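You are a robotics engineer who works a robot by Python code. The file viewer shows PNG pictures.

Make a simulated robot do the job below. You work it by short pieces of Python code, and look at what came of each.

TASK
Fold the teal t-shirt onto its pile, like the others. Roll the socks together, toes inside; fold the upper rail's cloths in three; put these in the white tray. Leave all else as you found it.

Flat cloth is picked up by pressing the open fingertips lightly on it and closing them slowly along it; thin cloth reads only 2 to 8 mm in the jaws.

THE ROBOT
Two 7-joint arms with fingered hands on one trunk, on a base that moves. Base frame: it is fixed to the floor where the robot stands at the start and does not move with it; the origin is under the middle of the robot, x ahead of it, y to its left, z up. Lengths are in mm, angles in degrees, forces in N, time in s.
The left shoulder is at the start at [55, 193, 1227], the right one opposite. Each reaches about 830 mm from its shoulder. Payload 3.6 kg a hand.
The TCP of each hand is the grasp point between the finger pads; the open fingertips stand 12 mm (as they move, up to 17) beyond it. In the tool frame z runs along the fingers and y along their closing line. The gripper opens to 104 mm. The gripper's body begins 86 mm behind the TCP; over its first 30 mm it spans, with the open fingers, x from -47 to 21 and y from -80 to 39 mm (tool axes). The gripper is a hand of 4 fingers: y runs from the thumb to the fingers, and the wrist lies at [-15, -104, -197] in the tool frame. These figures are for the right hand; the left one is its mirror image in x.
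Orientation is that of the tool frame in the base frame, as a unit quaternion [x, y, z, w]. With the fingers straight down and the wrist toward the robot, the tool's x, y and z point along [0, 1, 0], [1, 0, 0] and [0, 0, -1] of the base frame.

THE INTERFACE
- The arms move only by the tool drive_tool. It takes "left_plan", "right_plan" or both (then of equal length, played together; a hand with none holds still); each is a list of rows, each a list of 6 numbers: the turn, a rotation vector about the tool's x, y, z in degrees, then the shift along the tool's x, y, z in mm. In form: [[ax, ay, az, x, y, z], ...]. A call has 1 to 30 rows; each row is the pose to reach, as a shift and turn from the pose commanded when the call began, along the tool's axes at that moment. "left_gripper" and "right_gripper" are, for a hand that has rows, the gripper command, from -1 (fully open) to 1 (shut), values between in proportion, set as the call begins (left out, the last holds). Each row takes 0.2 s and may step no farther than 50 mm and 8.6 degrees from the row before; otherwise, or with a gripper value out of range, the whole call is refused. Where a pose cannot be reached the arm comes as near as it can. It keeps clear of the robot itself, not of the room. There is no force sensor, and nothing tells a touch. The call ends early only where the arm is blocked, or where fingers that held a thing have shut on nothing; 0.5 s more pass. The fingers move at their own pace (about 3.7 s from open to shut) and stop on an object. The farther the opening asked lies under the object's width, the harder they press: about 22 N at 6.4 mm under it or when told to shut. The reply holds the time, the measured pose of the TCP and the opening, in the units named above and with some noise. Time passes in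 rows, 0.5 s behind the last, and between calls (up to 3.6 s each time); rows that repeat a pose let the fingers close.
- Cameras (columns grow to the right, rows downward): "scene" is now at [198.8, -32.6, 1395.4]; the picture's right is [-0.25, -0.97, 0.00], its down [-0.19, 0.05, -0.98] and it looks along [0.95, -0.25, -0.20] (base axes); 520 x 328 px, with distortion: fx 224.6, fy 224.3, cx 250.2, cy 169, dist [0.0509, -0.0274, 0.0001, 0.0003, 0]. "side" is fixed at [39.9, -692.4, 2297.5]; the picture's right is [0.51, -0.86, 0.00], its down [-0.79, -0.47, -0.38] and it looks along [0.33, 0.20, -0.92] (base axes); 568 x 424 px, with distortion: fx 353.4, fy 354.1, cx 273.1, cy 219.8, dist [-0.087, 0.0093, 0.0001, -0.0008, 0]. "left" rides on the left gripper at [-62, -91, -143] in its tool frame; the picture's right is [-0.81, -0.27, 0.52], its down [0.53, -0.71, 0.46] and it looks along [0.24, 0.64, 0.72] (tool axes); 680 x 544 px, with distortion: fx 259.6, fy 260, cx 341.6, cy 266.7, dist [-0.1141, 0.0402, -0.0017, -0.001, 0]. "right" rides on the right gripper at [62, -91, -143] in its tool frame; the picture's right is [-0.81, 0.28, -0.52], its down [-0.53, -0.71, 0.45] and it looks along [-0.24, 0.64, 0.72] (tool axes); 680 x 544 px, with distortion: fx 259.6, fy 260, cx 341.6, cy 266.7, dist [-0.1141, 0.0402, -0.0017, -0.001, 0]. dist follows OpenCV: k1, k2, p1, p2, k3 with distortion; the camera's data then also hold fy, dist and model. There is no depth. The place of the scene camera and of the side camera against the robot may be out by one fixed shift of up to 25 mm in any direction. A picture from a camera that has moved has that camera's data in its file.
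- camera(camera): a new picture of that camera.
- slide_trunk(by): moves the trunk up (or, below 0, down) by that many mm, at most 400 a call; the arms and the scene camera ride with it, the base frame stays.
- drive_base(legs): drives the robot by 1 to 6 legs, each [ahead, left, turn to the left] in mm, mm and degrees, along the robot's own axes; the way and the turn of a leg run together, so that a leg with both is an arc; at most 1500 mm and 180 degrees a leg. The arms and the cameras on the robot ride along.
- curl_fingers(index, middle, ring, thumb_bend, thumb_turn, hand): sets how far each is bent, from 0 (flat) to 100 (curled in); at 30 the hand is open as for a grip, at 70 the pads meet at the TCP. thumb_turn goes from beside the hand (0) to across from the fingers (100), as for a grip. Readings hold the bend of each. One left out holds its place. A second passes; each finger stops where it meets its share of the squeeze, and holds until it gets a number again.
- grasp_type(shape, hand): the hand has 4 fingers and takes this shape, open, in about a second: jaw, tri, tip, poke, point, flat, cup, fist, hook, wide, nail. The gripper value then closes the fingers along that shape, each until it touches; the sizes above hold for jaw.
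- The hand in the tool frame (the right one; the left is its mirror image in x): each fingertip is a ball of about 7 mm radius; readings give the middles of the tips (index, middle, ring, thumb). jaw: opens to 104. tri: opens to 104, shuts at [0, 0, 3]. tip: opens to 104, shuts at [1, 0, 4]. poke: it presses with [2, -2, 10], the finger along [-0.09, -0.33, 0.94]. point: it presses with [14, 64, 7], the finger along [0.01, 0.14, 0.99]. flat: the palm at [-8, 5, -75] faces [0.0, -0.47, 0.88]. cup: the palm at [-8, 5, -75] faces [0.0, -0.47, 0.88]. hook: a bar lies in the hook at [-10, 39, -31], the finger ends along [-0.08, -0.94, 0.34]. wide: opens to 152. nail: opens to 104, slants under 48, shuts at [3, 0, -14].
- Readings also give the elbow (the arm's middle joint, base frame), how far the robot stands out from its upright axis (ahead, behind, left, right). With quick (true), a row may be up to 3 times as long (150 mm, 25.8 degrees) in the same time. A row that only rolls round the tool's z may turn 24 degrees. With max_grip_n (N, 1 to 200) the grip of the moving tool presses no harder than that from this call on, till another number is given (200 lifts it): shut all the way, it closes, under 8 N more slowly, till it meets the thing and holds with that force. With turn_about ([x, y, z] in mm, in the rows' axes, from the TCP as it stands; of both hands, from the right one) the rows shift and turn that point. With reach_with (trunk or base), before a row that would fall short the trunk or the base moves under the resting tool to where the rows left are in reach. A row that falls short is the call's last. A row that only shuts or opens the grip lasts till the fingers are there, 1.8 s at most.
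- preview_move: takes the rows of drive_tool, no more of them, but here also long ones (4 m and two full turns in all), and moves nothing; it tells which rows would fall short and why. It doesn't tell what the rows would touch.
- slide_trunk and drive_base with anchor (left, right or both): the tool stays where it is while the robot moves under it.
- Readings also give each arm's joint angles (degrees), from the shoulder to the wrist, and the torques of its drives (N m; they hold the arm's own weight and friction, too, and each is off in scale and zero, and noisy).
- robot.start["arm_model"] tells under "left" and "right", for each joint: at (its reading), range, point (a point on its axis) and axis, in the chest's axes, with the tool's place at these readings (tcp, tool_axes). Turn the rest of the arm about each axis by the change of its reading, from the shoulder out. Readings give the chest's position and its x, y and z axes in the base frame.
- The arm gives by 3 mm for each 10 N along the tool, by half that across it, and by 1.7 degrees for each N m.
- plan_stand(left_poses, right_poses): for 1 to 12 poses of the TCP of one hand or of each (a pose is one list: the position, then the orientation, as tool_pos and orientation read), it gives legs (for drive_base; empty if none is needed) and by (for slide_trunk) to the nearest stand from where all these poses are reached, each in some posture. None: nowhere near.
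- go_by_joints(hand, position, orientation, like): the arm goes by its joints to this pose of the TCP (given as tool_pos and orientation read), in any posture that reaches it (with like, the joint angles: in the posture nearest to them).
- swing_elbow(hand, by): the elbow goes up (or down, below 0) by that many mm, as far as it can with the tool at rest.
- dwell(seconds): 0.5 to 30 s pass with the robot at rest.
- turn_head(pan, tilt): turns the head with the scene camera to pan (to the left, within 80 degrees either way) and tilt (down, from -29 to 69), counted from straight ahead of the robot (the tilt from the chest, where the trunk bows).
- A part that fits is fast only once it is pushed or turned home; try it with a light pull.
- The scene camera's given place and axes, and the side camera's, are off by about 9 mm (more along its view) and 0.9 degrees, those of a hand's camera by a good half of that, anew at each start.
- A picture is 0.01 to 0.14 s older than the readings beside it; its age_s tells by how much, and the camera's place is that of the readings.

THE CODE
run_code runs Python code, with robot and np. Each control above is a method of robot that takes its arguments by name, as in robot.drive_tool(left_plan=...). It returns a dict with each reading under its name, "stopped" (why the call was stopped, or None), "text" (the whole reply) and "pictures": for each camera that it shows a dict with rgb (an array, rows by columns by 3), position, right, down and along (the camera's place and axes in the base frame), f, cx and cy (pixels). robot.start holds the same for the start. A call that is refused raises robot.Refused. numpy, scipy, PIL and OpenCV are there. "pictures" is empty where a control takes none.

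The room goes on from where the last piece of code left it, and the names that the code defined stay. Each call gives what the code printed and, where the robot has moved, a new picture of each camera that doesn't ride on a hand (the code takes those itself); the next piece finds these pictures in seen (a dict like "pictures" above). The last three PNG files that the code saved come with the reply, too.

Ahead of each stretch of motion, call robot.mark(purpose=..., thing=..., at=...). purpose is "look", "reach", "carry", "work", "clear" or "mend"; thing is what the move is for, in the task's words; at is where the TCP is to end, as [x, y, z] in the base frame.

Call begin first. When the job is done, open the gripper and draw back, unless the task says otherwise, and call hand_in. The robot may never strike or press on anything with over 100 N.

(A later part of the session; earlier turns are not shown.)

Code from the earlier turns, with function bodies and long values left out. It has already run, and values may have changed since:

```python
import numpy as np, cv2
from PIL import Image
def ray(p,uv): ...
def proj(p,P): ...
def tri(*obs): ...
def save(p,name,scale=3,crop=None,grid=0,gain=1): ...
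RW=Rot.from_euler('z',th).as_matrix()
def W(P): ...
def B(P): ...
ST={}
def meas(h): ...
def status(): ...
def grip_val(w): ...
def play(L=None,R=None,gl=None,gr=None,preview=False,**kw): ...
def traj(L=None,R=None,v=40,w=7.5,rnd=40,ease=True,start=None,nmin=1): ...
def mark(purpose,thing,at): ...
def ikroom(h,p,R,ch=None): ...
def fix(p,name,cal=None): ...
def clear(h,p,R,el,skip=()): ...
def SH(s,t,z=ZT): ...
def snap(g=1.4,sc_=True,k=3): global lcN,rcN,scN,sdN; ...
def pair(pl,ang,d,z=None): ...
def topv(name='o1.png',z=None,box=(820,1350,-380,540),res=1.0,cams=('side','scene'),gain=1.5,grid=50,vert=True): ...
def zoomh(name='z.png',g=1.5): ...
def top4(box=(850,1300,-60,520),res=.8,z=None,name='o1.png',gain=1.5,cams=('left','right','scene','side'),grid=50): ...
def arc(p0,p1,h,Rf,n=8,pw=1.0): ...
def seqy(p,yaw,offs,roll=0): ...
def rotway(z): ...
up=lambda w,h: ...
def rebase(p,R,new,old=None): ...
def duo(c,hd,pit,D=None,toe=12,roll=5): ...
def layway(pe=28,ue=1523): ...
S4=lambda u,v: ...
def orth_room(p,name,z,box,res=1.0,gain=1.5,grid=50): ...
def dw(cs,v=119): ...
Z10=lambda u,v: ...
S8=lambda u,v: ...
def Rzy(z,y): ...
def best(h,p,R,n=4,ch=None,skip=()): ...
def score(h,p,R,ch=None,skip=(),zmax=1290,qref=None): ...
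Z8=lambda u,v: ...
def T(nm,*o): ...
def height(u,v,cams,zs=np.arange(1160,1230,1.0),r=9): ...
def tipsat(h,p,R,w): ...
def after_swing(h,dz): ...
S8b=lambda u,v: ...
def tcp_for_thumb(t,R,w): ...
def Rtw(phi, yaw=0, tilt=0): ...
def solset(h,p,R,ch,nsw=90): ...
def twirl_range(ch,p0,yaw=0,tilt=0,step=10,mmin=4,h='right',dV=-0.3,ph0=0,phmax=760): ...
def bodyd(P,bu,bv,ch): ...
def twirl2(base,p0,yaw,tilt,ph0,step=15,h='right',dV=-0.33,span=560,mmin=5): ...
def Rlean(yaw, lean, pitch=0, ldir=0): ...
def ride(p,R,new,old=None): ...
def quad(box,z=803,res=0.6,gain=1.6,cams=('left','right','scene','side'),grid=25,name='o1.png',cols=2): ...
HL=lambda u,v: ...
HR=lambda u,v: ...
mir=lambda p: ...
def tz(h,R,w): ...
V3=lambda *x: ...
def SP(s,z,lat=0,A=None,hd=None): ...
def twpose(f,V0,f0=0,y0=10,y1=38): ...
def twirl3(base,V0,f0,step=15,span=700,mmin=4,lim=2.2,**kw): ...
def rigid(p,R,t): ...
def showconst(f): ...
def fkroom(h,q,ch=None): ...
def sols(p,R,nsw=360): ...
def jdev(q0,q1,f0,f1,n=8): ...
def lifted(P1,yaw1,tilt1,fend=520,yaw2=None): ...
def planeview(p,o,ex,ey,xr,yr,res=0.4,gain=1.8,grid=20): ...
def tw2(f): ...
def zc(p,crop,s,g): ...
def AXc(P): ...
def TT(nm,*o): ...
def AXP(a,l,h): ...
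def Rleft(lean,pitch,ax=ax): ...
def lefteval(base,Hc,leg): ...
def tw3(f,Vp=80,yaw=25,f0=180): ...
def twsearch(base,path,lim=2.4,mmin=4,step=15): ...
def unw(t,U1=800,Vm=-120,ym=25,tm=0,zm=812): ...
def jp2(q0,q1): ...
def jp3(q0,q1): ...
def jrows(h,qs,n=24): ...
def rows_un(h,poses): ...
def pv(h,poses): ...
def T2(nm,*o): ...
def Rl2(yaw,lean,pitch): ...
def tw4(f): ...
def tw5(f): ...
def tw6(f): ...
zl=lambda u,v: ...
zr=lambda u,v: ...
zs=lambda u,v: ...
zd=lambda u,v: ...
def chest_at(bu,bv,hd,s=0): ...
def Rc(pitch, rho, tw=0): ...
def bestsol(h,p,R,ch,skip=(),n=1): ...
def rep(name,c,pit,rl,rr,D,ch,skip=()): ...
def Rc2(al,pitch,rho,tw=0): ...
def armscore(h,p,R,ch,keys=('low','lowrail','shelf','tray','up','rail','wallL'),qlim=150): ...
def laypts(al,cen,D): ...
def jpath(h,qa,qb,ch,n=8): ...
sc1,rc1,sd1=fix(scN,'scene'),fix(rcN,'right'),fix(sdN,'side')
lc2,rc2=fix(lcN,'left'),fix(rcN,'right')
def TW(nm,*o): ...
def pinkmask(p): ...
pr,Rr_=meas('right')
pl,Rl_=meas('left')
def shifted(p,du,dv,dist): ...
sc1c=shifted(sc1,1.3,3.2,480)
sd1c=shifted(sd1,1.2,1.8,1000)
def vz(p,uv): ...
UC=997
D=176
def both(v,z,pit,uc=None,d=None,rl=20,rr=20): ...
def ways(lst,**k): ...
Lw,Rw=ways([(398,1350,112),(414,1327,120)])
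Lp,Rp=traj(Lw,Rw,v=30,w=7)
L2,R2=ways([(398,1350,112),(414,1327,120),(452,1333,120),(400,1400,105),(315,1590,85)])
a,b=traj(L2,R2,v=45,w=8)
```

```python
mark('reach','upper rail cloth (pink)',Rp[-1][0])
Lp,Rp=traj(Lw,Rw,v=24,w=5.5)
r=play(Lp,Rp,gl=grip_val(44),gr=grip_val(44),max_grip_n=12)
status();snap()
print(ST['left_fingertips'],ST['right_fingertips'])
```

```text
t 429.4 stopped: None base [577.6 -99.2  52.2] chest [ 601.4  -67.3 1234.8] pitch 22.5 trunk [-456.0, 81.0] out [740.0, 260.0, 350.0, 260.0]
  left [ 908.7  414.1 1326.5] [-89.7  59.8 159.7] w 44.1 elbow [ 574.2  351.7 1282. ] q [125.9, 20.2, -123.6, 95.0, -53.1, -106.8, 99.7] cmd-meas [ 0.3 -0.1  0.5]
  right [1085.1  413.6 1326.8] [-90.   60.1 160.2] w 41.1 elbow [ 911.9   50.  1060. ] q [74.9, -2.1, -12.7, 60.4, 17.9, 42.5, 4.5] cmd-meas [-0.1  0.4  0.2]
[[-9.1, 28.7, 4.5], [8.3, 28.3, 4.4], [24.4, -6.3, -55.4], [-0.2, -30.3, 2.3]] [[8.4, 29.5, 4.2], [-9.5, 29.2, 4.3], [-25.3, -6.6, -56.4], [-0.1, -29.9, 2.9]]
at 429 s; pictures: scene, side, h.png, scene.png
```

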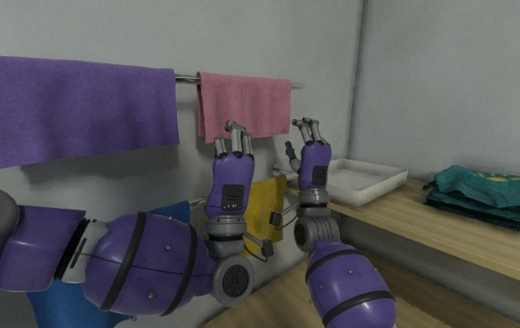

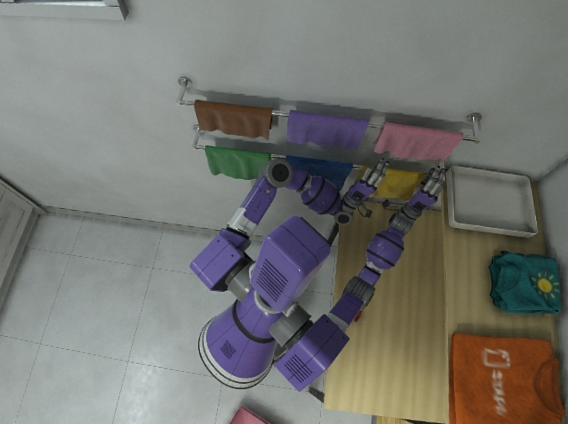

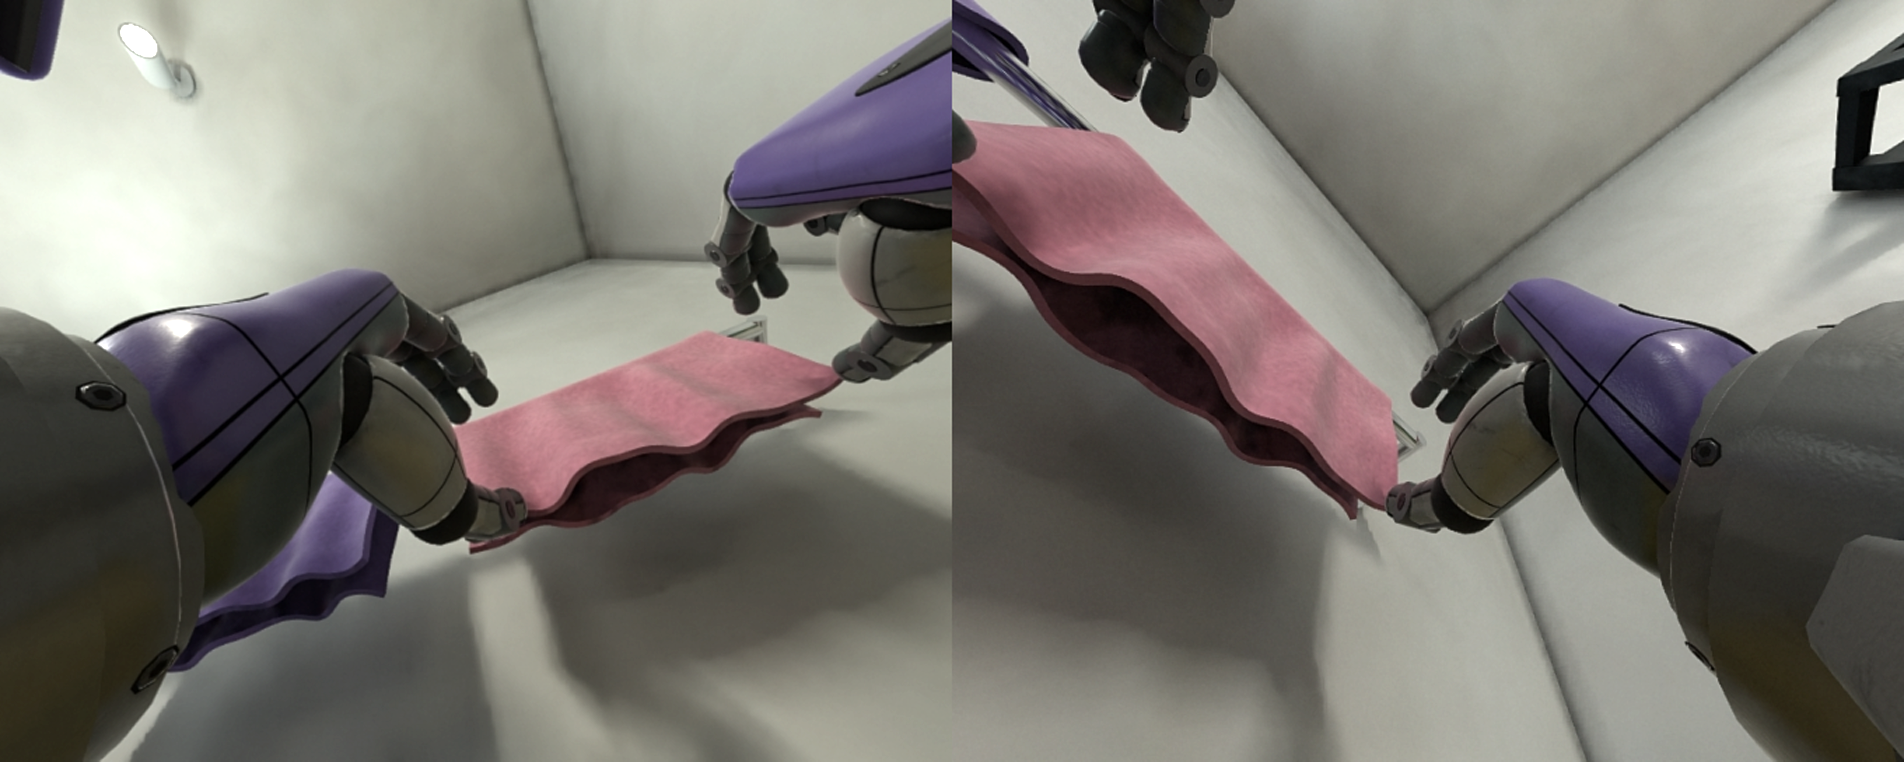

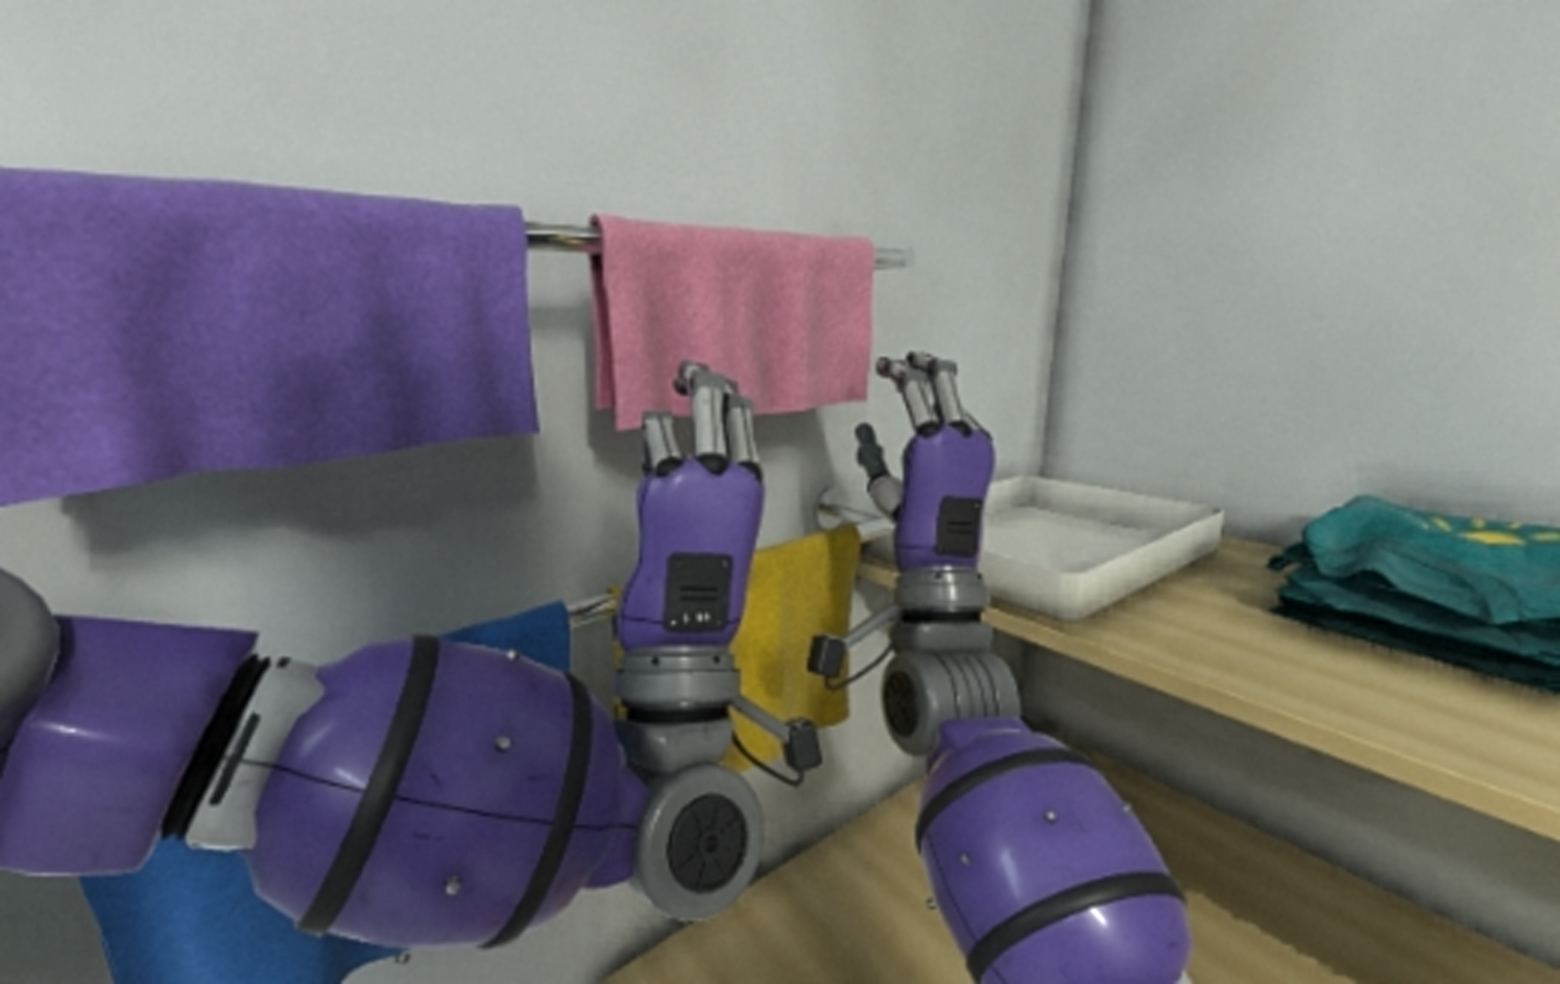

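```python
lc3,rc3=fix(lcN,'left'),fix(rcN,'right')
def hemview(z,ur,lc,rc,res=0.2):
    a=planeview(lc,V3(0,0,z),V3(1,0,0),V3(0,1,0),ur,(425,495),res,1.7,10);b=planeview(rc,V3(0,0,z),V3(1,0,0),V3(0,1,0),ur,(425,495),res,1.7,10)
    return np.vstack([a,b])
Image.fromarray(hemview(1322,(860,1140),lc3,rc3,0.17)).save('a.png')
Image.fromarray(hemview(1335,(860,1140),lc3,rc3,0.17)).save('b.png')
print(W(lc3['position']),W(rc3['position']))
TW('backR',(lc3,(821/1.4,415/1.4)),(rc3,((1354-952)/1.4,518/1.4)))
TW('backL',(lc3,(471/1.4,551/1.4)),(sc1c,(198.5,135.5)),(sd1c,(373,143.3)))
```

```text
[ 916.7  328.7 1175.8] [ 979.   357.5 1192.7]
backR [1095.9  474.7 1322.4] err [1.4 1.4]
backL [ 879.3  480.5 1332.3] err [3.7 2.4 3.9]
at 429 s; pictures: a.png, b.png
```

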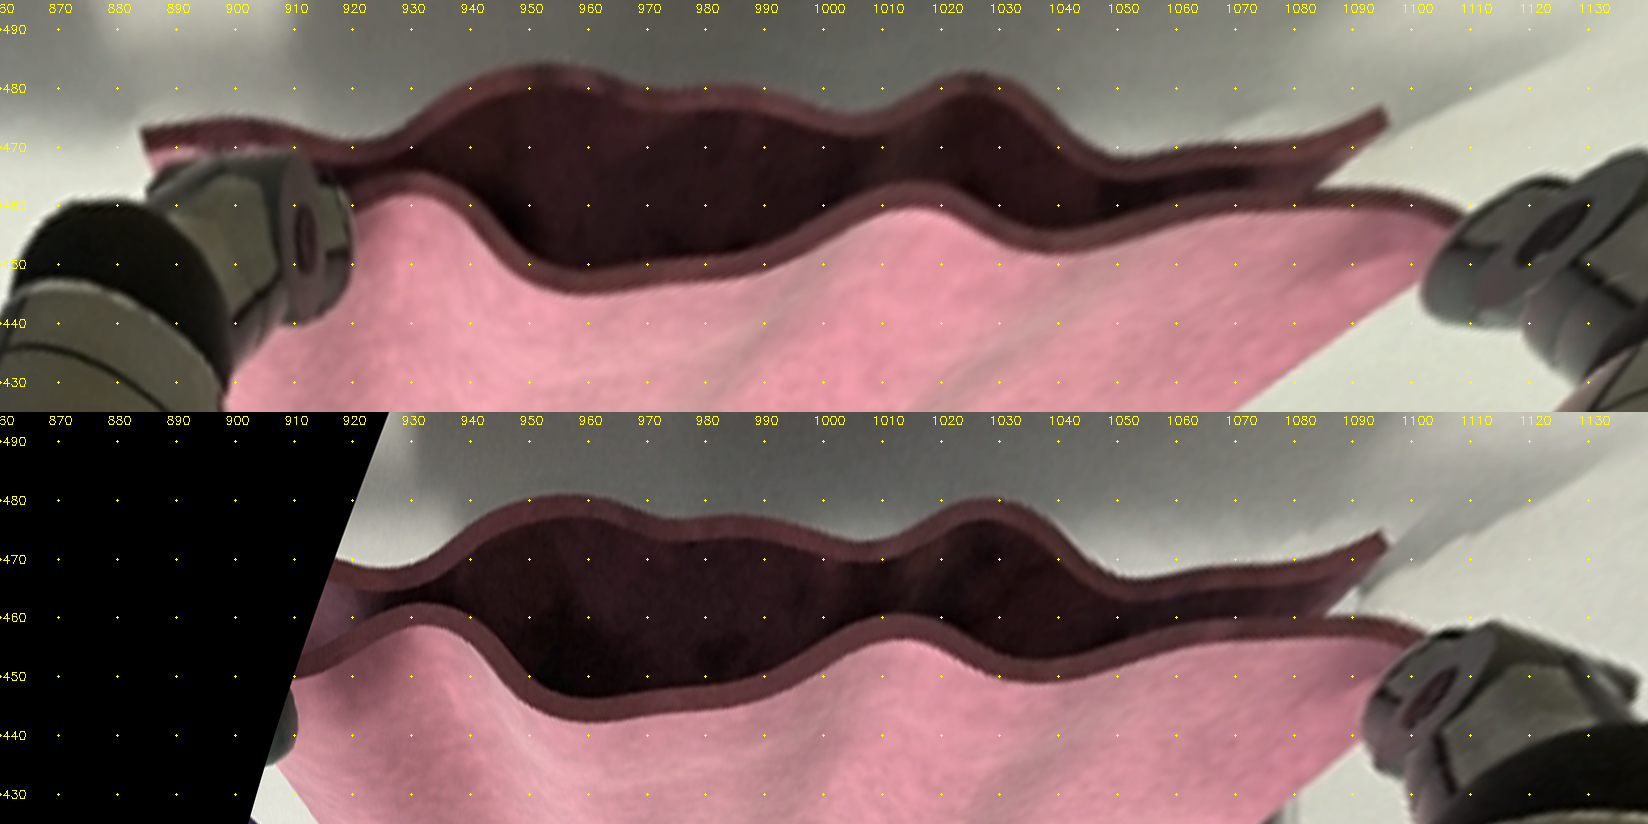

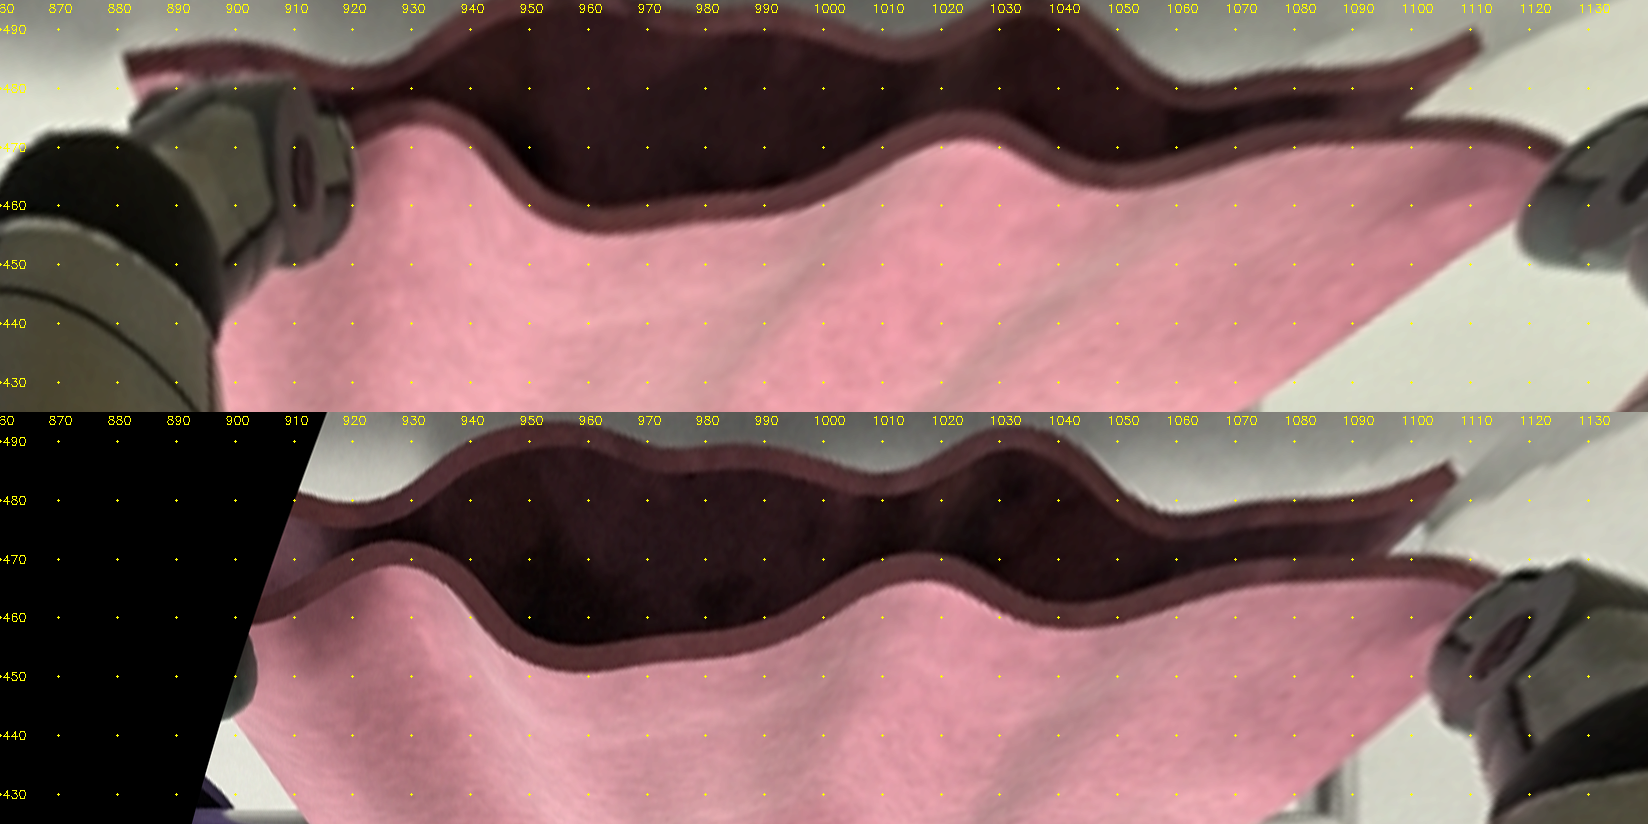

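```python
def topline(p,us,c0=(463.5,1436),col=None,sgn=1):
    # tangent of the cloth's top silhouette: scan across the rail in the V-z plane, seen from camera p
    o=W(p['position']);out=[]
    m=col(p) if col else pinkmask(p)
    for u in us:
        d=np.array(c0)-o[1:];n=np.array([-d[1],d[0]])/np.linalg.norm(d)*sgn
        t=np.arange(0,30,.1);P=np.c_[np.full(len(t),u),c0[0]+n[0]*t,c0[1]+n[1]*t]
        uv=proj(p,P@RW.T).astype(np.float32);v=cv2.remap(m.astype(np.float32),uv[None,:,0],uv[None,:,1],cv2.INTER_LINEAR)[0]
        th_=(v[:40].mean()+v[-40:].mean())/2;i=np.where(v>th_)[0].max();out.append((u,n,t[i]))
    return out
rows=[]
for nm,p,us in(('L2',lc2,(930,1000,1085)),('R2',rc2,(905,1000,1085)),('L3',lc3,(930,1000,1085)),('R3',rc3,(905,1000,1085)),('S',sc1c,(905,1000,1085)),('side',sd1c,(905,1000,1060))):
    o=topline(p,us);print(nm,o[0][1].round(2),[round(x[2],1) for x in o]);rows.append(o)
for k in range(3):
    A=np.array([[*o[k][1],1] for o in rows]);b=np.array([o[k][2] for o in rows]);w_=np.array([1,1,1,1,.5,.4])
    x=np.linalg.lstsq(A*w_[:,None],b*w_,rcond=None)[0];print('V,z,r',463.5+x[0],1436+x[1],x[2],(A@x-b).round(1))
    A2=A[:4,:2];x=np.linalg.lstsq(A2,b[:4]-13,rcond=None)[0];print('  hand cams only, r=13:',463.5+x[0],1436+x[1])
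```

```text
L2 [-0.2  1. ] [np.float64(11.2), np.float64(11.8), np.float64(11.7)]
R2 [-0.3  0.9] [np.float64(13.9), np.float64(13.2), np.float64(12.8)]
L3 [-0.9  0.5] [np.float64(5.9), np.float64(6.1), np.float64(6.5)]
R3 [-0.9  0.4] [np.float64(8.0), np.float64(7.4), np.float64(7.6)]
S [-0.1  1. ] [np.float64(14.8), np.float64(14.7), np.float64(14.5)]
side [0.8 0.6] [np.float64(16.0), np.float64(15.6), np.float64(14.8)]
V,z,r 468.2814316457747 1440.7757181299198 9.306808128918854 [ 1.7 -1.5  1.4 -1.2 -1.3  0. ]
  hand cams only, r=13: 470.7518292394608 1437.444189321641
V,z,r 468.16098127797113 1441.3177954871678 8.726704059351889 [ 1.  -0.9  0.9 -0.8 -1.2  0.1]
  hand cams only, r=13: 471.06201382589234 1437.5213227915444
V,z,r 467.5643623103373 1441.067169580895 8.583007593766744 [ 0.9 -0.7  0.8 -0.7 -1.3  0.1]
  hand cams only, r=13: 470.5591189501163 1437.1328174049063
at 429 s; pictures: none, as the robot has not moved
```

```python
def across(p,ur,c0=(467,1437),res=0.15,h=25):
    o=W(p['position']);d=np.array(c0)-o[1:];n=np.array([-d[1],d[0]])/np.linalg.norm(d)
    im=planeview(p,V3(0,*c0),V3(1,0,0),V3(0,*n),ur,(-h,h),res,1.6,10);cv2.putText(im,str(n.round(2)),(60,im.shape[0]-10),0,.6,(0,255,255),2);return im
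lc_,rc_=lc3,rc3
A=np.hstack([across(rc3,(820,900)),across(rc3,(1100,1180)),across(lc3,(1100,1180))])
Bq=np.hstack([across(rc2,(820,900)),across(fix(scN,'scene') if 0 else sc1c,(820,900)),across(sc1c,(1100,1180))])
Cq=np.hstack([across(sd1c,(820,900)),across(sd1c,(1100,1180)),across(lc2,(1100,1180))])
Image.fromarray(np.vstack([A,Bq,Cq])).save('a.png')
```

```text
at 429 s; pictures: a.png
```

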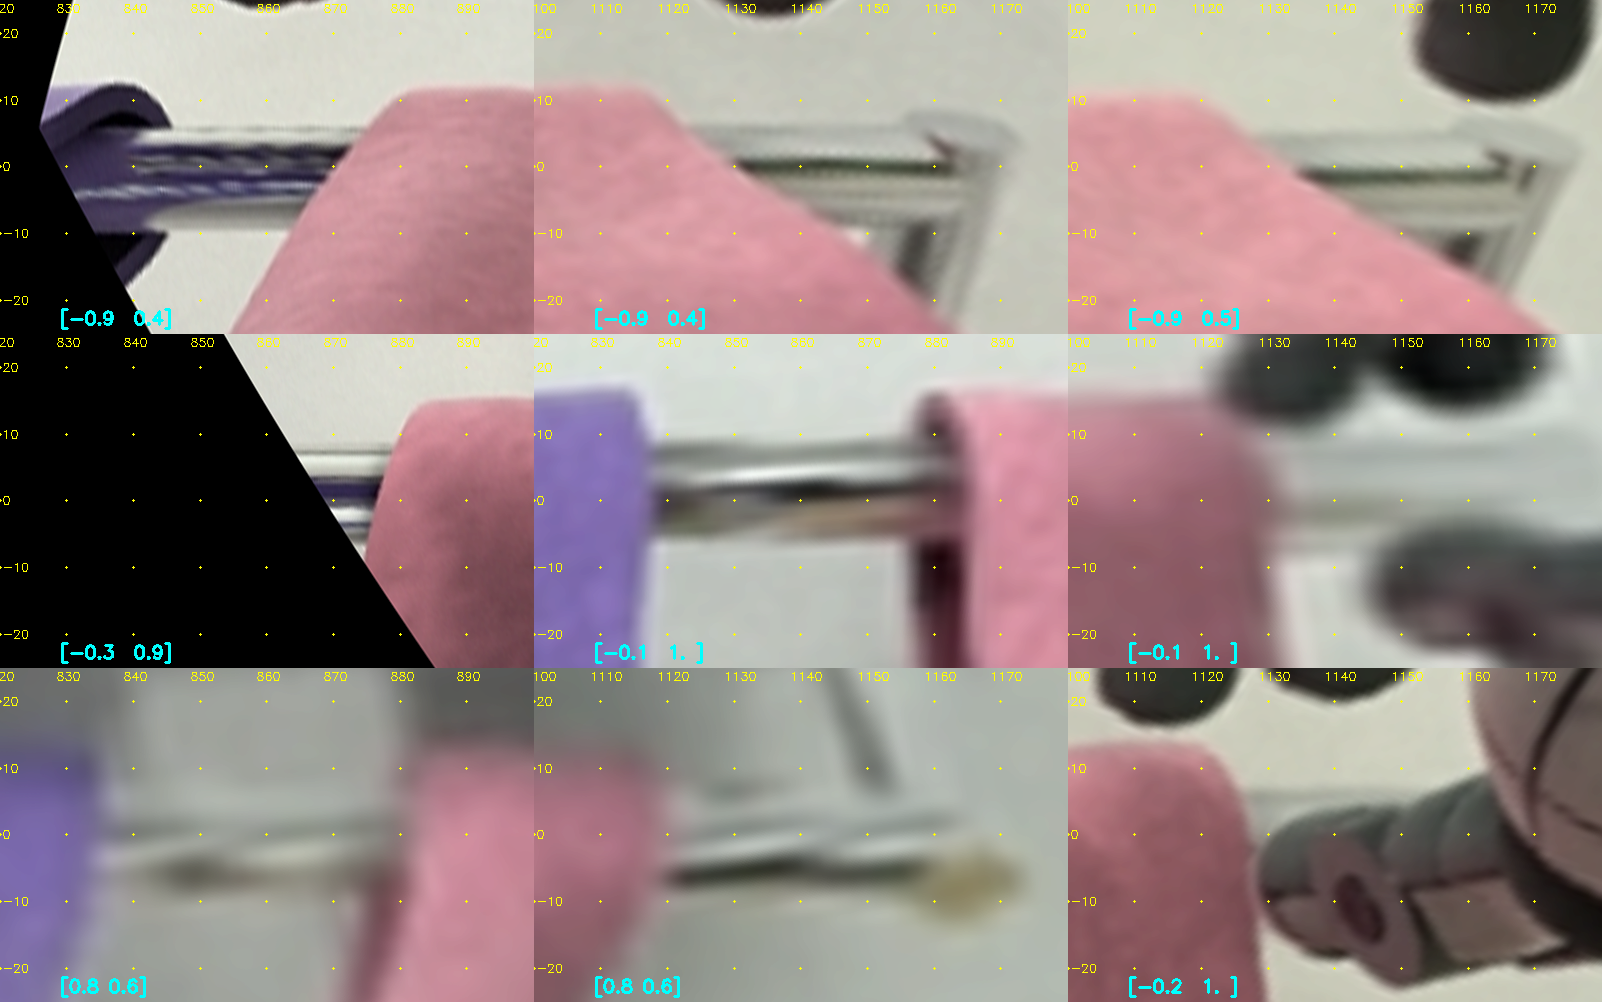

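```python
RAIL=np.array([469.5,1437.])
def tipTCP(phi,rad,pit,w=44):
    t=Rc(pit,20)@np.array([8.3,w/2+6.9,4.3])
    return (RAIL[0]-rad*np.cos(np.radians(phi))-t[1],RAIL[1]+rad*np.sin(np.radians(phi))-t[2],pit)
def stroke_rows(first,zend,uc=None,d=None,a0=75,a1=5,rad=17.5,v=26):
    k=dict(uc=uc,d=d)
    a,b=traj(*ways(first+[tipTCP(a0-8,31,78)],**k),v=v,w=7,rnd=25)
    mid=[tipTCP(a0,23,78),tipTCP(a0,rad,78)]+[tipTCP(p,rad,78) for p in np.linspace(a0,a1,5)[1:]]+[tipTCP(a1-10,rad+6,78)]
    l,r=ways(mid,**k)
    c,e=traj(*ways([(408,zend+35,104),(414,zend,120)],**k),v=26,w=7,rnd=25,start={'left':l[-1],'right':r[-1]})
    return a+l+c,b+r+e
Lp,Rp=stroke_rows([(412,1400,92),(425,1432,80)],1304)
print(len(Lp),pv('left',Lp),pv('right',Rp))
for p,R in Lp: print(p.round(),(p+R@[8.3,28.9,4.3]).round()[1:],(p+R@[0,-30,2.5]).round()[1:],end=' | ')
```

```text
23 ok ok
[ 909.  414. 1336.] [ 407. 1364.] [ 429. 1310.] | [ 909.  413. 1353.] [ 410. 1382.] [ 426. 1325.] | [ 909.  413. 1370.] [ 413. 1399.] [ 422. 1341.] | [ 909.  413. 1386.] [ 416. 1416.] [ 419. 1357.] | [ 909.  415. 1403.] [ 421. 1432.] [ 417. 1373.] | [ 909.  421. 1421.] [ 431. 1449.] [ 420. 1391.] | [ 909.  433. 1435.] [ 445. 1462.] [ 430. 1405.] | [ 909.  445. 1439.] [ 457. 1466.] [ 441. 1409.] | [ 909.  451. 1432.] [ 464. 1459.] [ 447. 1403.] | [ 909.  452. 1427.] [ 465. 1454.] [ 448. 1397.] | [ 909.  447. 1425.] [ 460. 1452.] [ 443. 1395.] | [ 909.  443. 1421.] [ 456. 1448.] [ 439. 1392.] | [ 909.  441. 1417.] [ 453. 1444.] [ 437. 1387.] | [ 909.  439. 1412.] [ 452. 1439.] [ 435. 1382.] | [ 909.  433. 1408.] [ 446. 1435.] [ 429. 1378.] | [ 909.  430. 1400.] [ 442. 1428.] [ 428. 1370.] | [ 909.  425. 1384.] [ 433. 1413.] [ 425. 1354.] | [ 909.  419. 1368.] [ 424. 1397.] [ 423. 1338.] | [ 909.  413. 1353.] [ 416.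 1382.] [ 420. 1323.] | [ 909.  411. 1338.] [ 410. 1368.] [ 421. 1310.] | [ 909.  411. 1324.] [ 407. 1353.] [ 424. 1297.] | [ 909.  413. 1311.] [ 406. 1339.] [ 429. 1285.] | [ 909.  414. 1304.] [ 406. 1332.] [ 431. 1279.] |
at 429 s; pictures: scene, side
```

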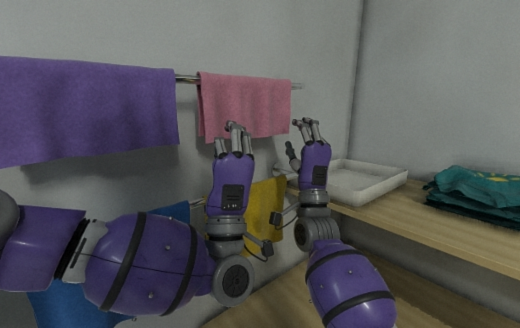

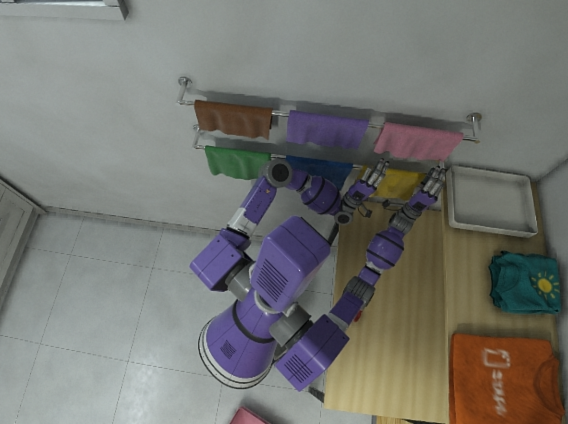

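```python
mark('work','upper rail cloth (pink)',Rp[13][0])
r=play(Lp[:14],Rp[:14])
status();snap()
print(ST['left_fingertips'],ST['right_fingertips'])
```

```text
t 432.6 stopped: None base [577.5 -99.1  52.2] chest [ 601.7  -67.1 1234.2] pitch 22.5 trunk [-456.0, 81.0] out [760.0, 260.0, 340.0, 300.0]
  left [ 909.4  438.6 1411.4] [ 89.3  78.2 -19.4] w 43.3 elbow [ 561.3  349.4 1310. ] q [128.5, 22.8, -87.2, 101.8, -10.5, -96.5, 84.8] cmd-meas [-0.4  0.7  0.3]
  right [1085.1  439.4 1411.3] [ 90.4  77.9 -20.3] w 41.5 elbow [ 977.9   41.9 1137. ] q [90.6, 8.8, -17.9, 80.0, 21.3, -26.8, 3.6] cmd-meas [-0.1 -0.1  0.4]
[[-9.1, 28.7, 4.5], [9.0, 27.0, 4.2], [24.4, -6.3, -55.4], [-0.2, -30.3, 2.3]] [[7.8, 24.8, 3.9], [-9.5, 29.2, 4.3], [-25.3, -6.6, -56.4], [-0.1, -29.9, 2.9]]
at 437 s; pictures: scene, side, h.png, scene.png
```

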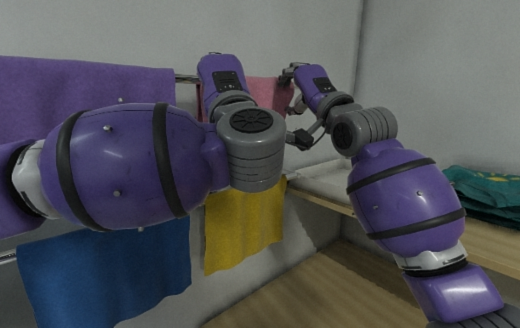

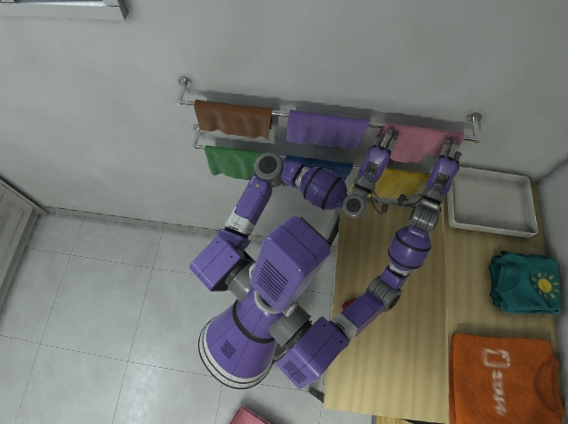

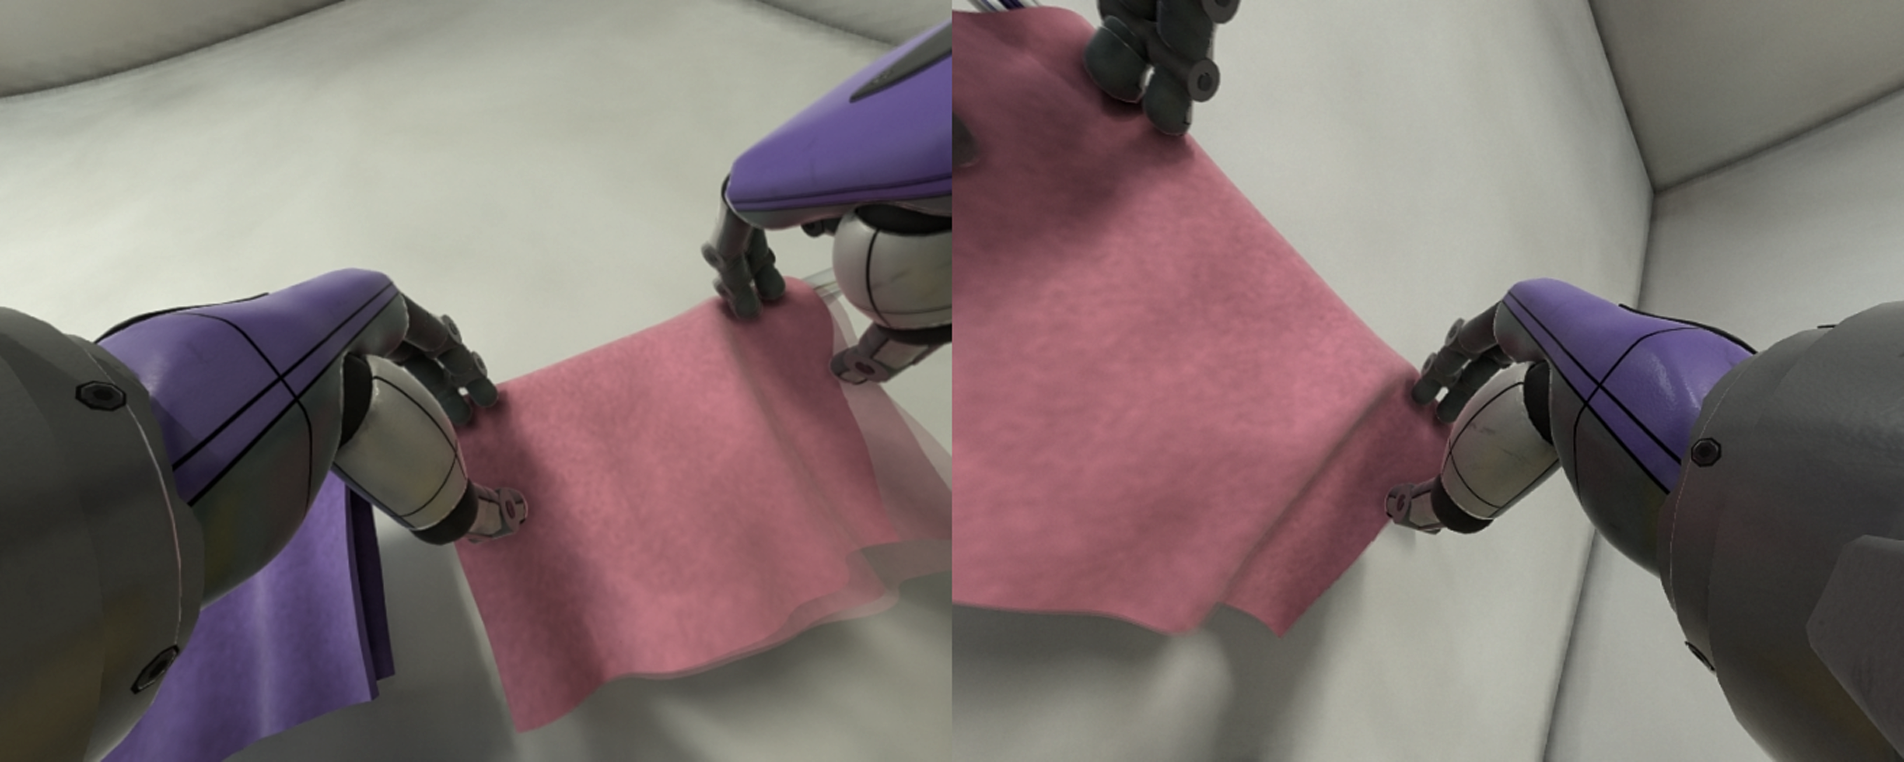

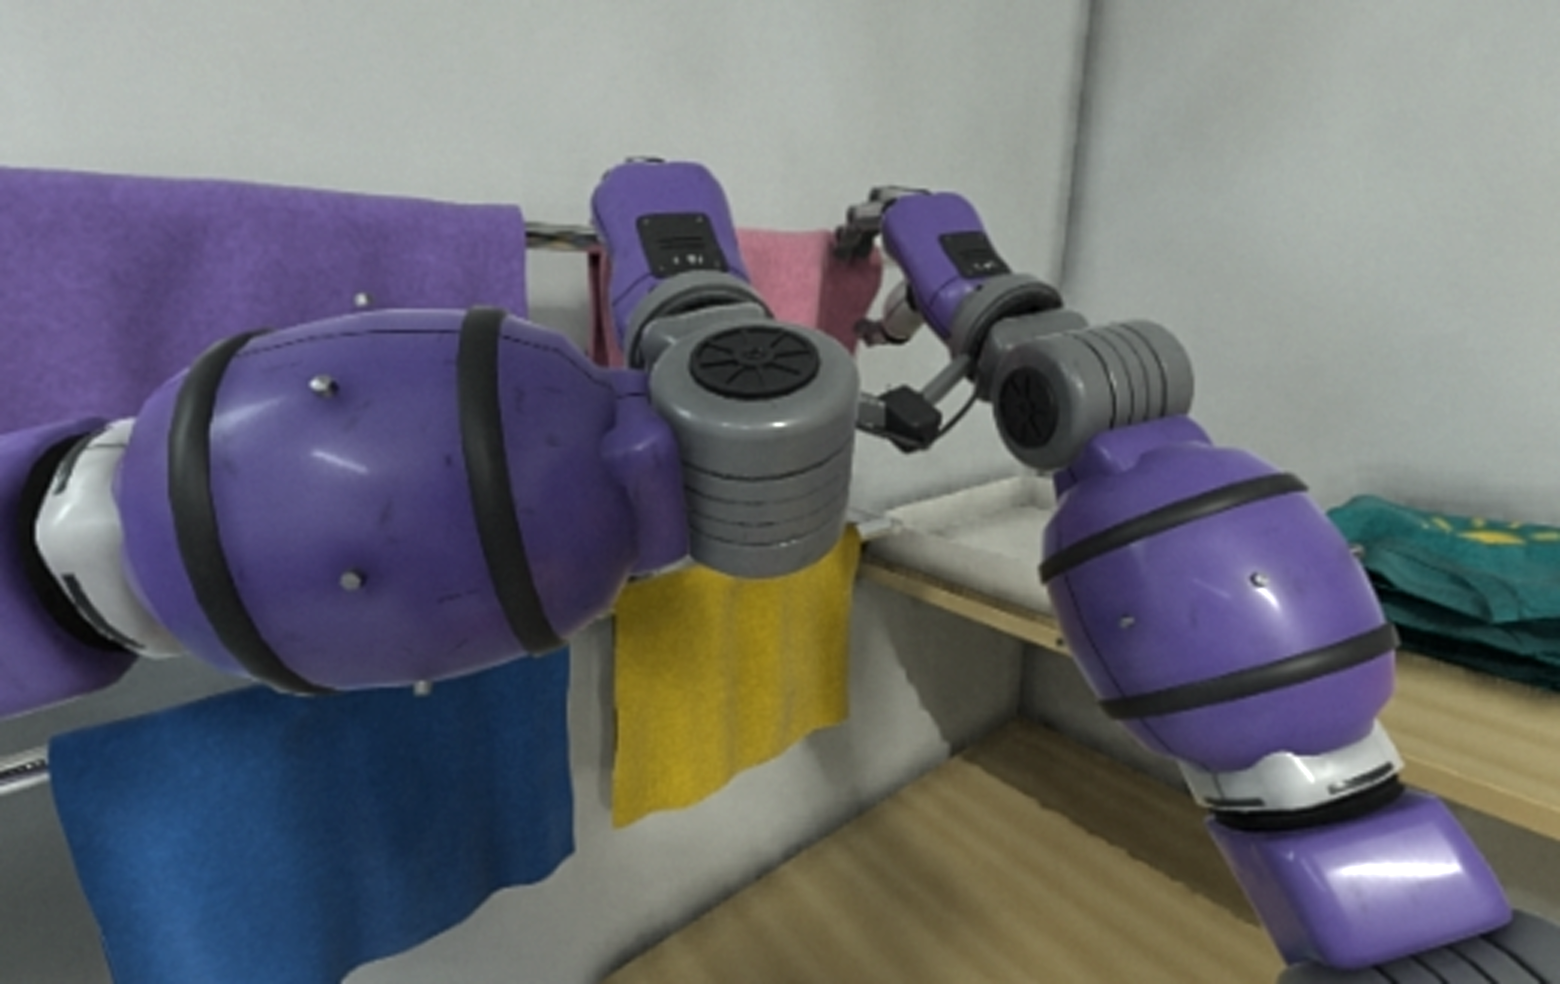

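```python
mark('reach','upper rail cloth (pink)',Rp[-1][0])
r=play(Lp[14:],Rp[14:])
status();snap()
print(ST['left_fingertips'],ST['right_fingertips'])
lc4,rc4=fix(lcN,'left'),fix(rcN,'right')
Image.fromarray(hemview(1310,(860,1140),lc4,rc4,0.17)).save('a.png')
```

```text
t 439.0 stopped: None base [577.6 -99.2  52.2] chest [ 601.5  -67.2 1234.8] pitch 22.5 trunk [-456.0, 81.0] out [740.0, 260.0, 370.0, 260.0]
  left [ 909.3  413.3 1303.5] [-89.7  59.7 159.5] w 44.1 elbow [ 561.   361.5 1225. ] q [114.1, 23.9, -111.4, 93.6, -65.3, -99.5, 94.8] cmd-meas [-0.3  0.7  0.5]
  right [1085.5  414.4 1304.5] [-89.7  59.9 159.6] w 43.5 elbow [ 912.2   45.5 1054. ] q [73.8, -1.5, -14.5, 58.3, 19.8, 46.2, 3.7] cmd-meas [-0.5 -0.4 -0.5]
[[-9.1, 28.7, 4.5], [7.9, 28.9, 3.0], [24.4, -6.3, -55.4], [-0.2, -30.3, 2.3]] [[8.9, 29.0, 3.3], [-9.5, 29.2, 4.3], [-25.3, -6.6, -56.4], [-0.1, -29.9, 2.9]]
at 439 s; pictures: scene, side, h.png, scene.png, a.png
```

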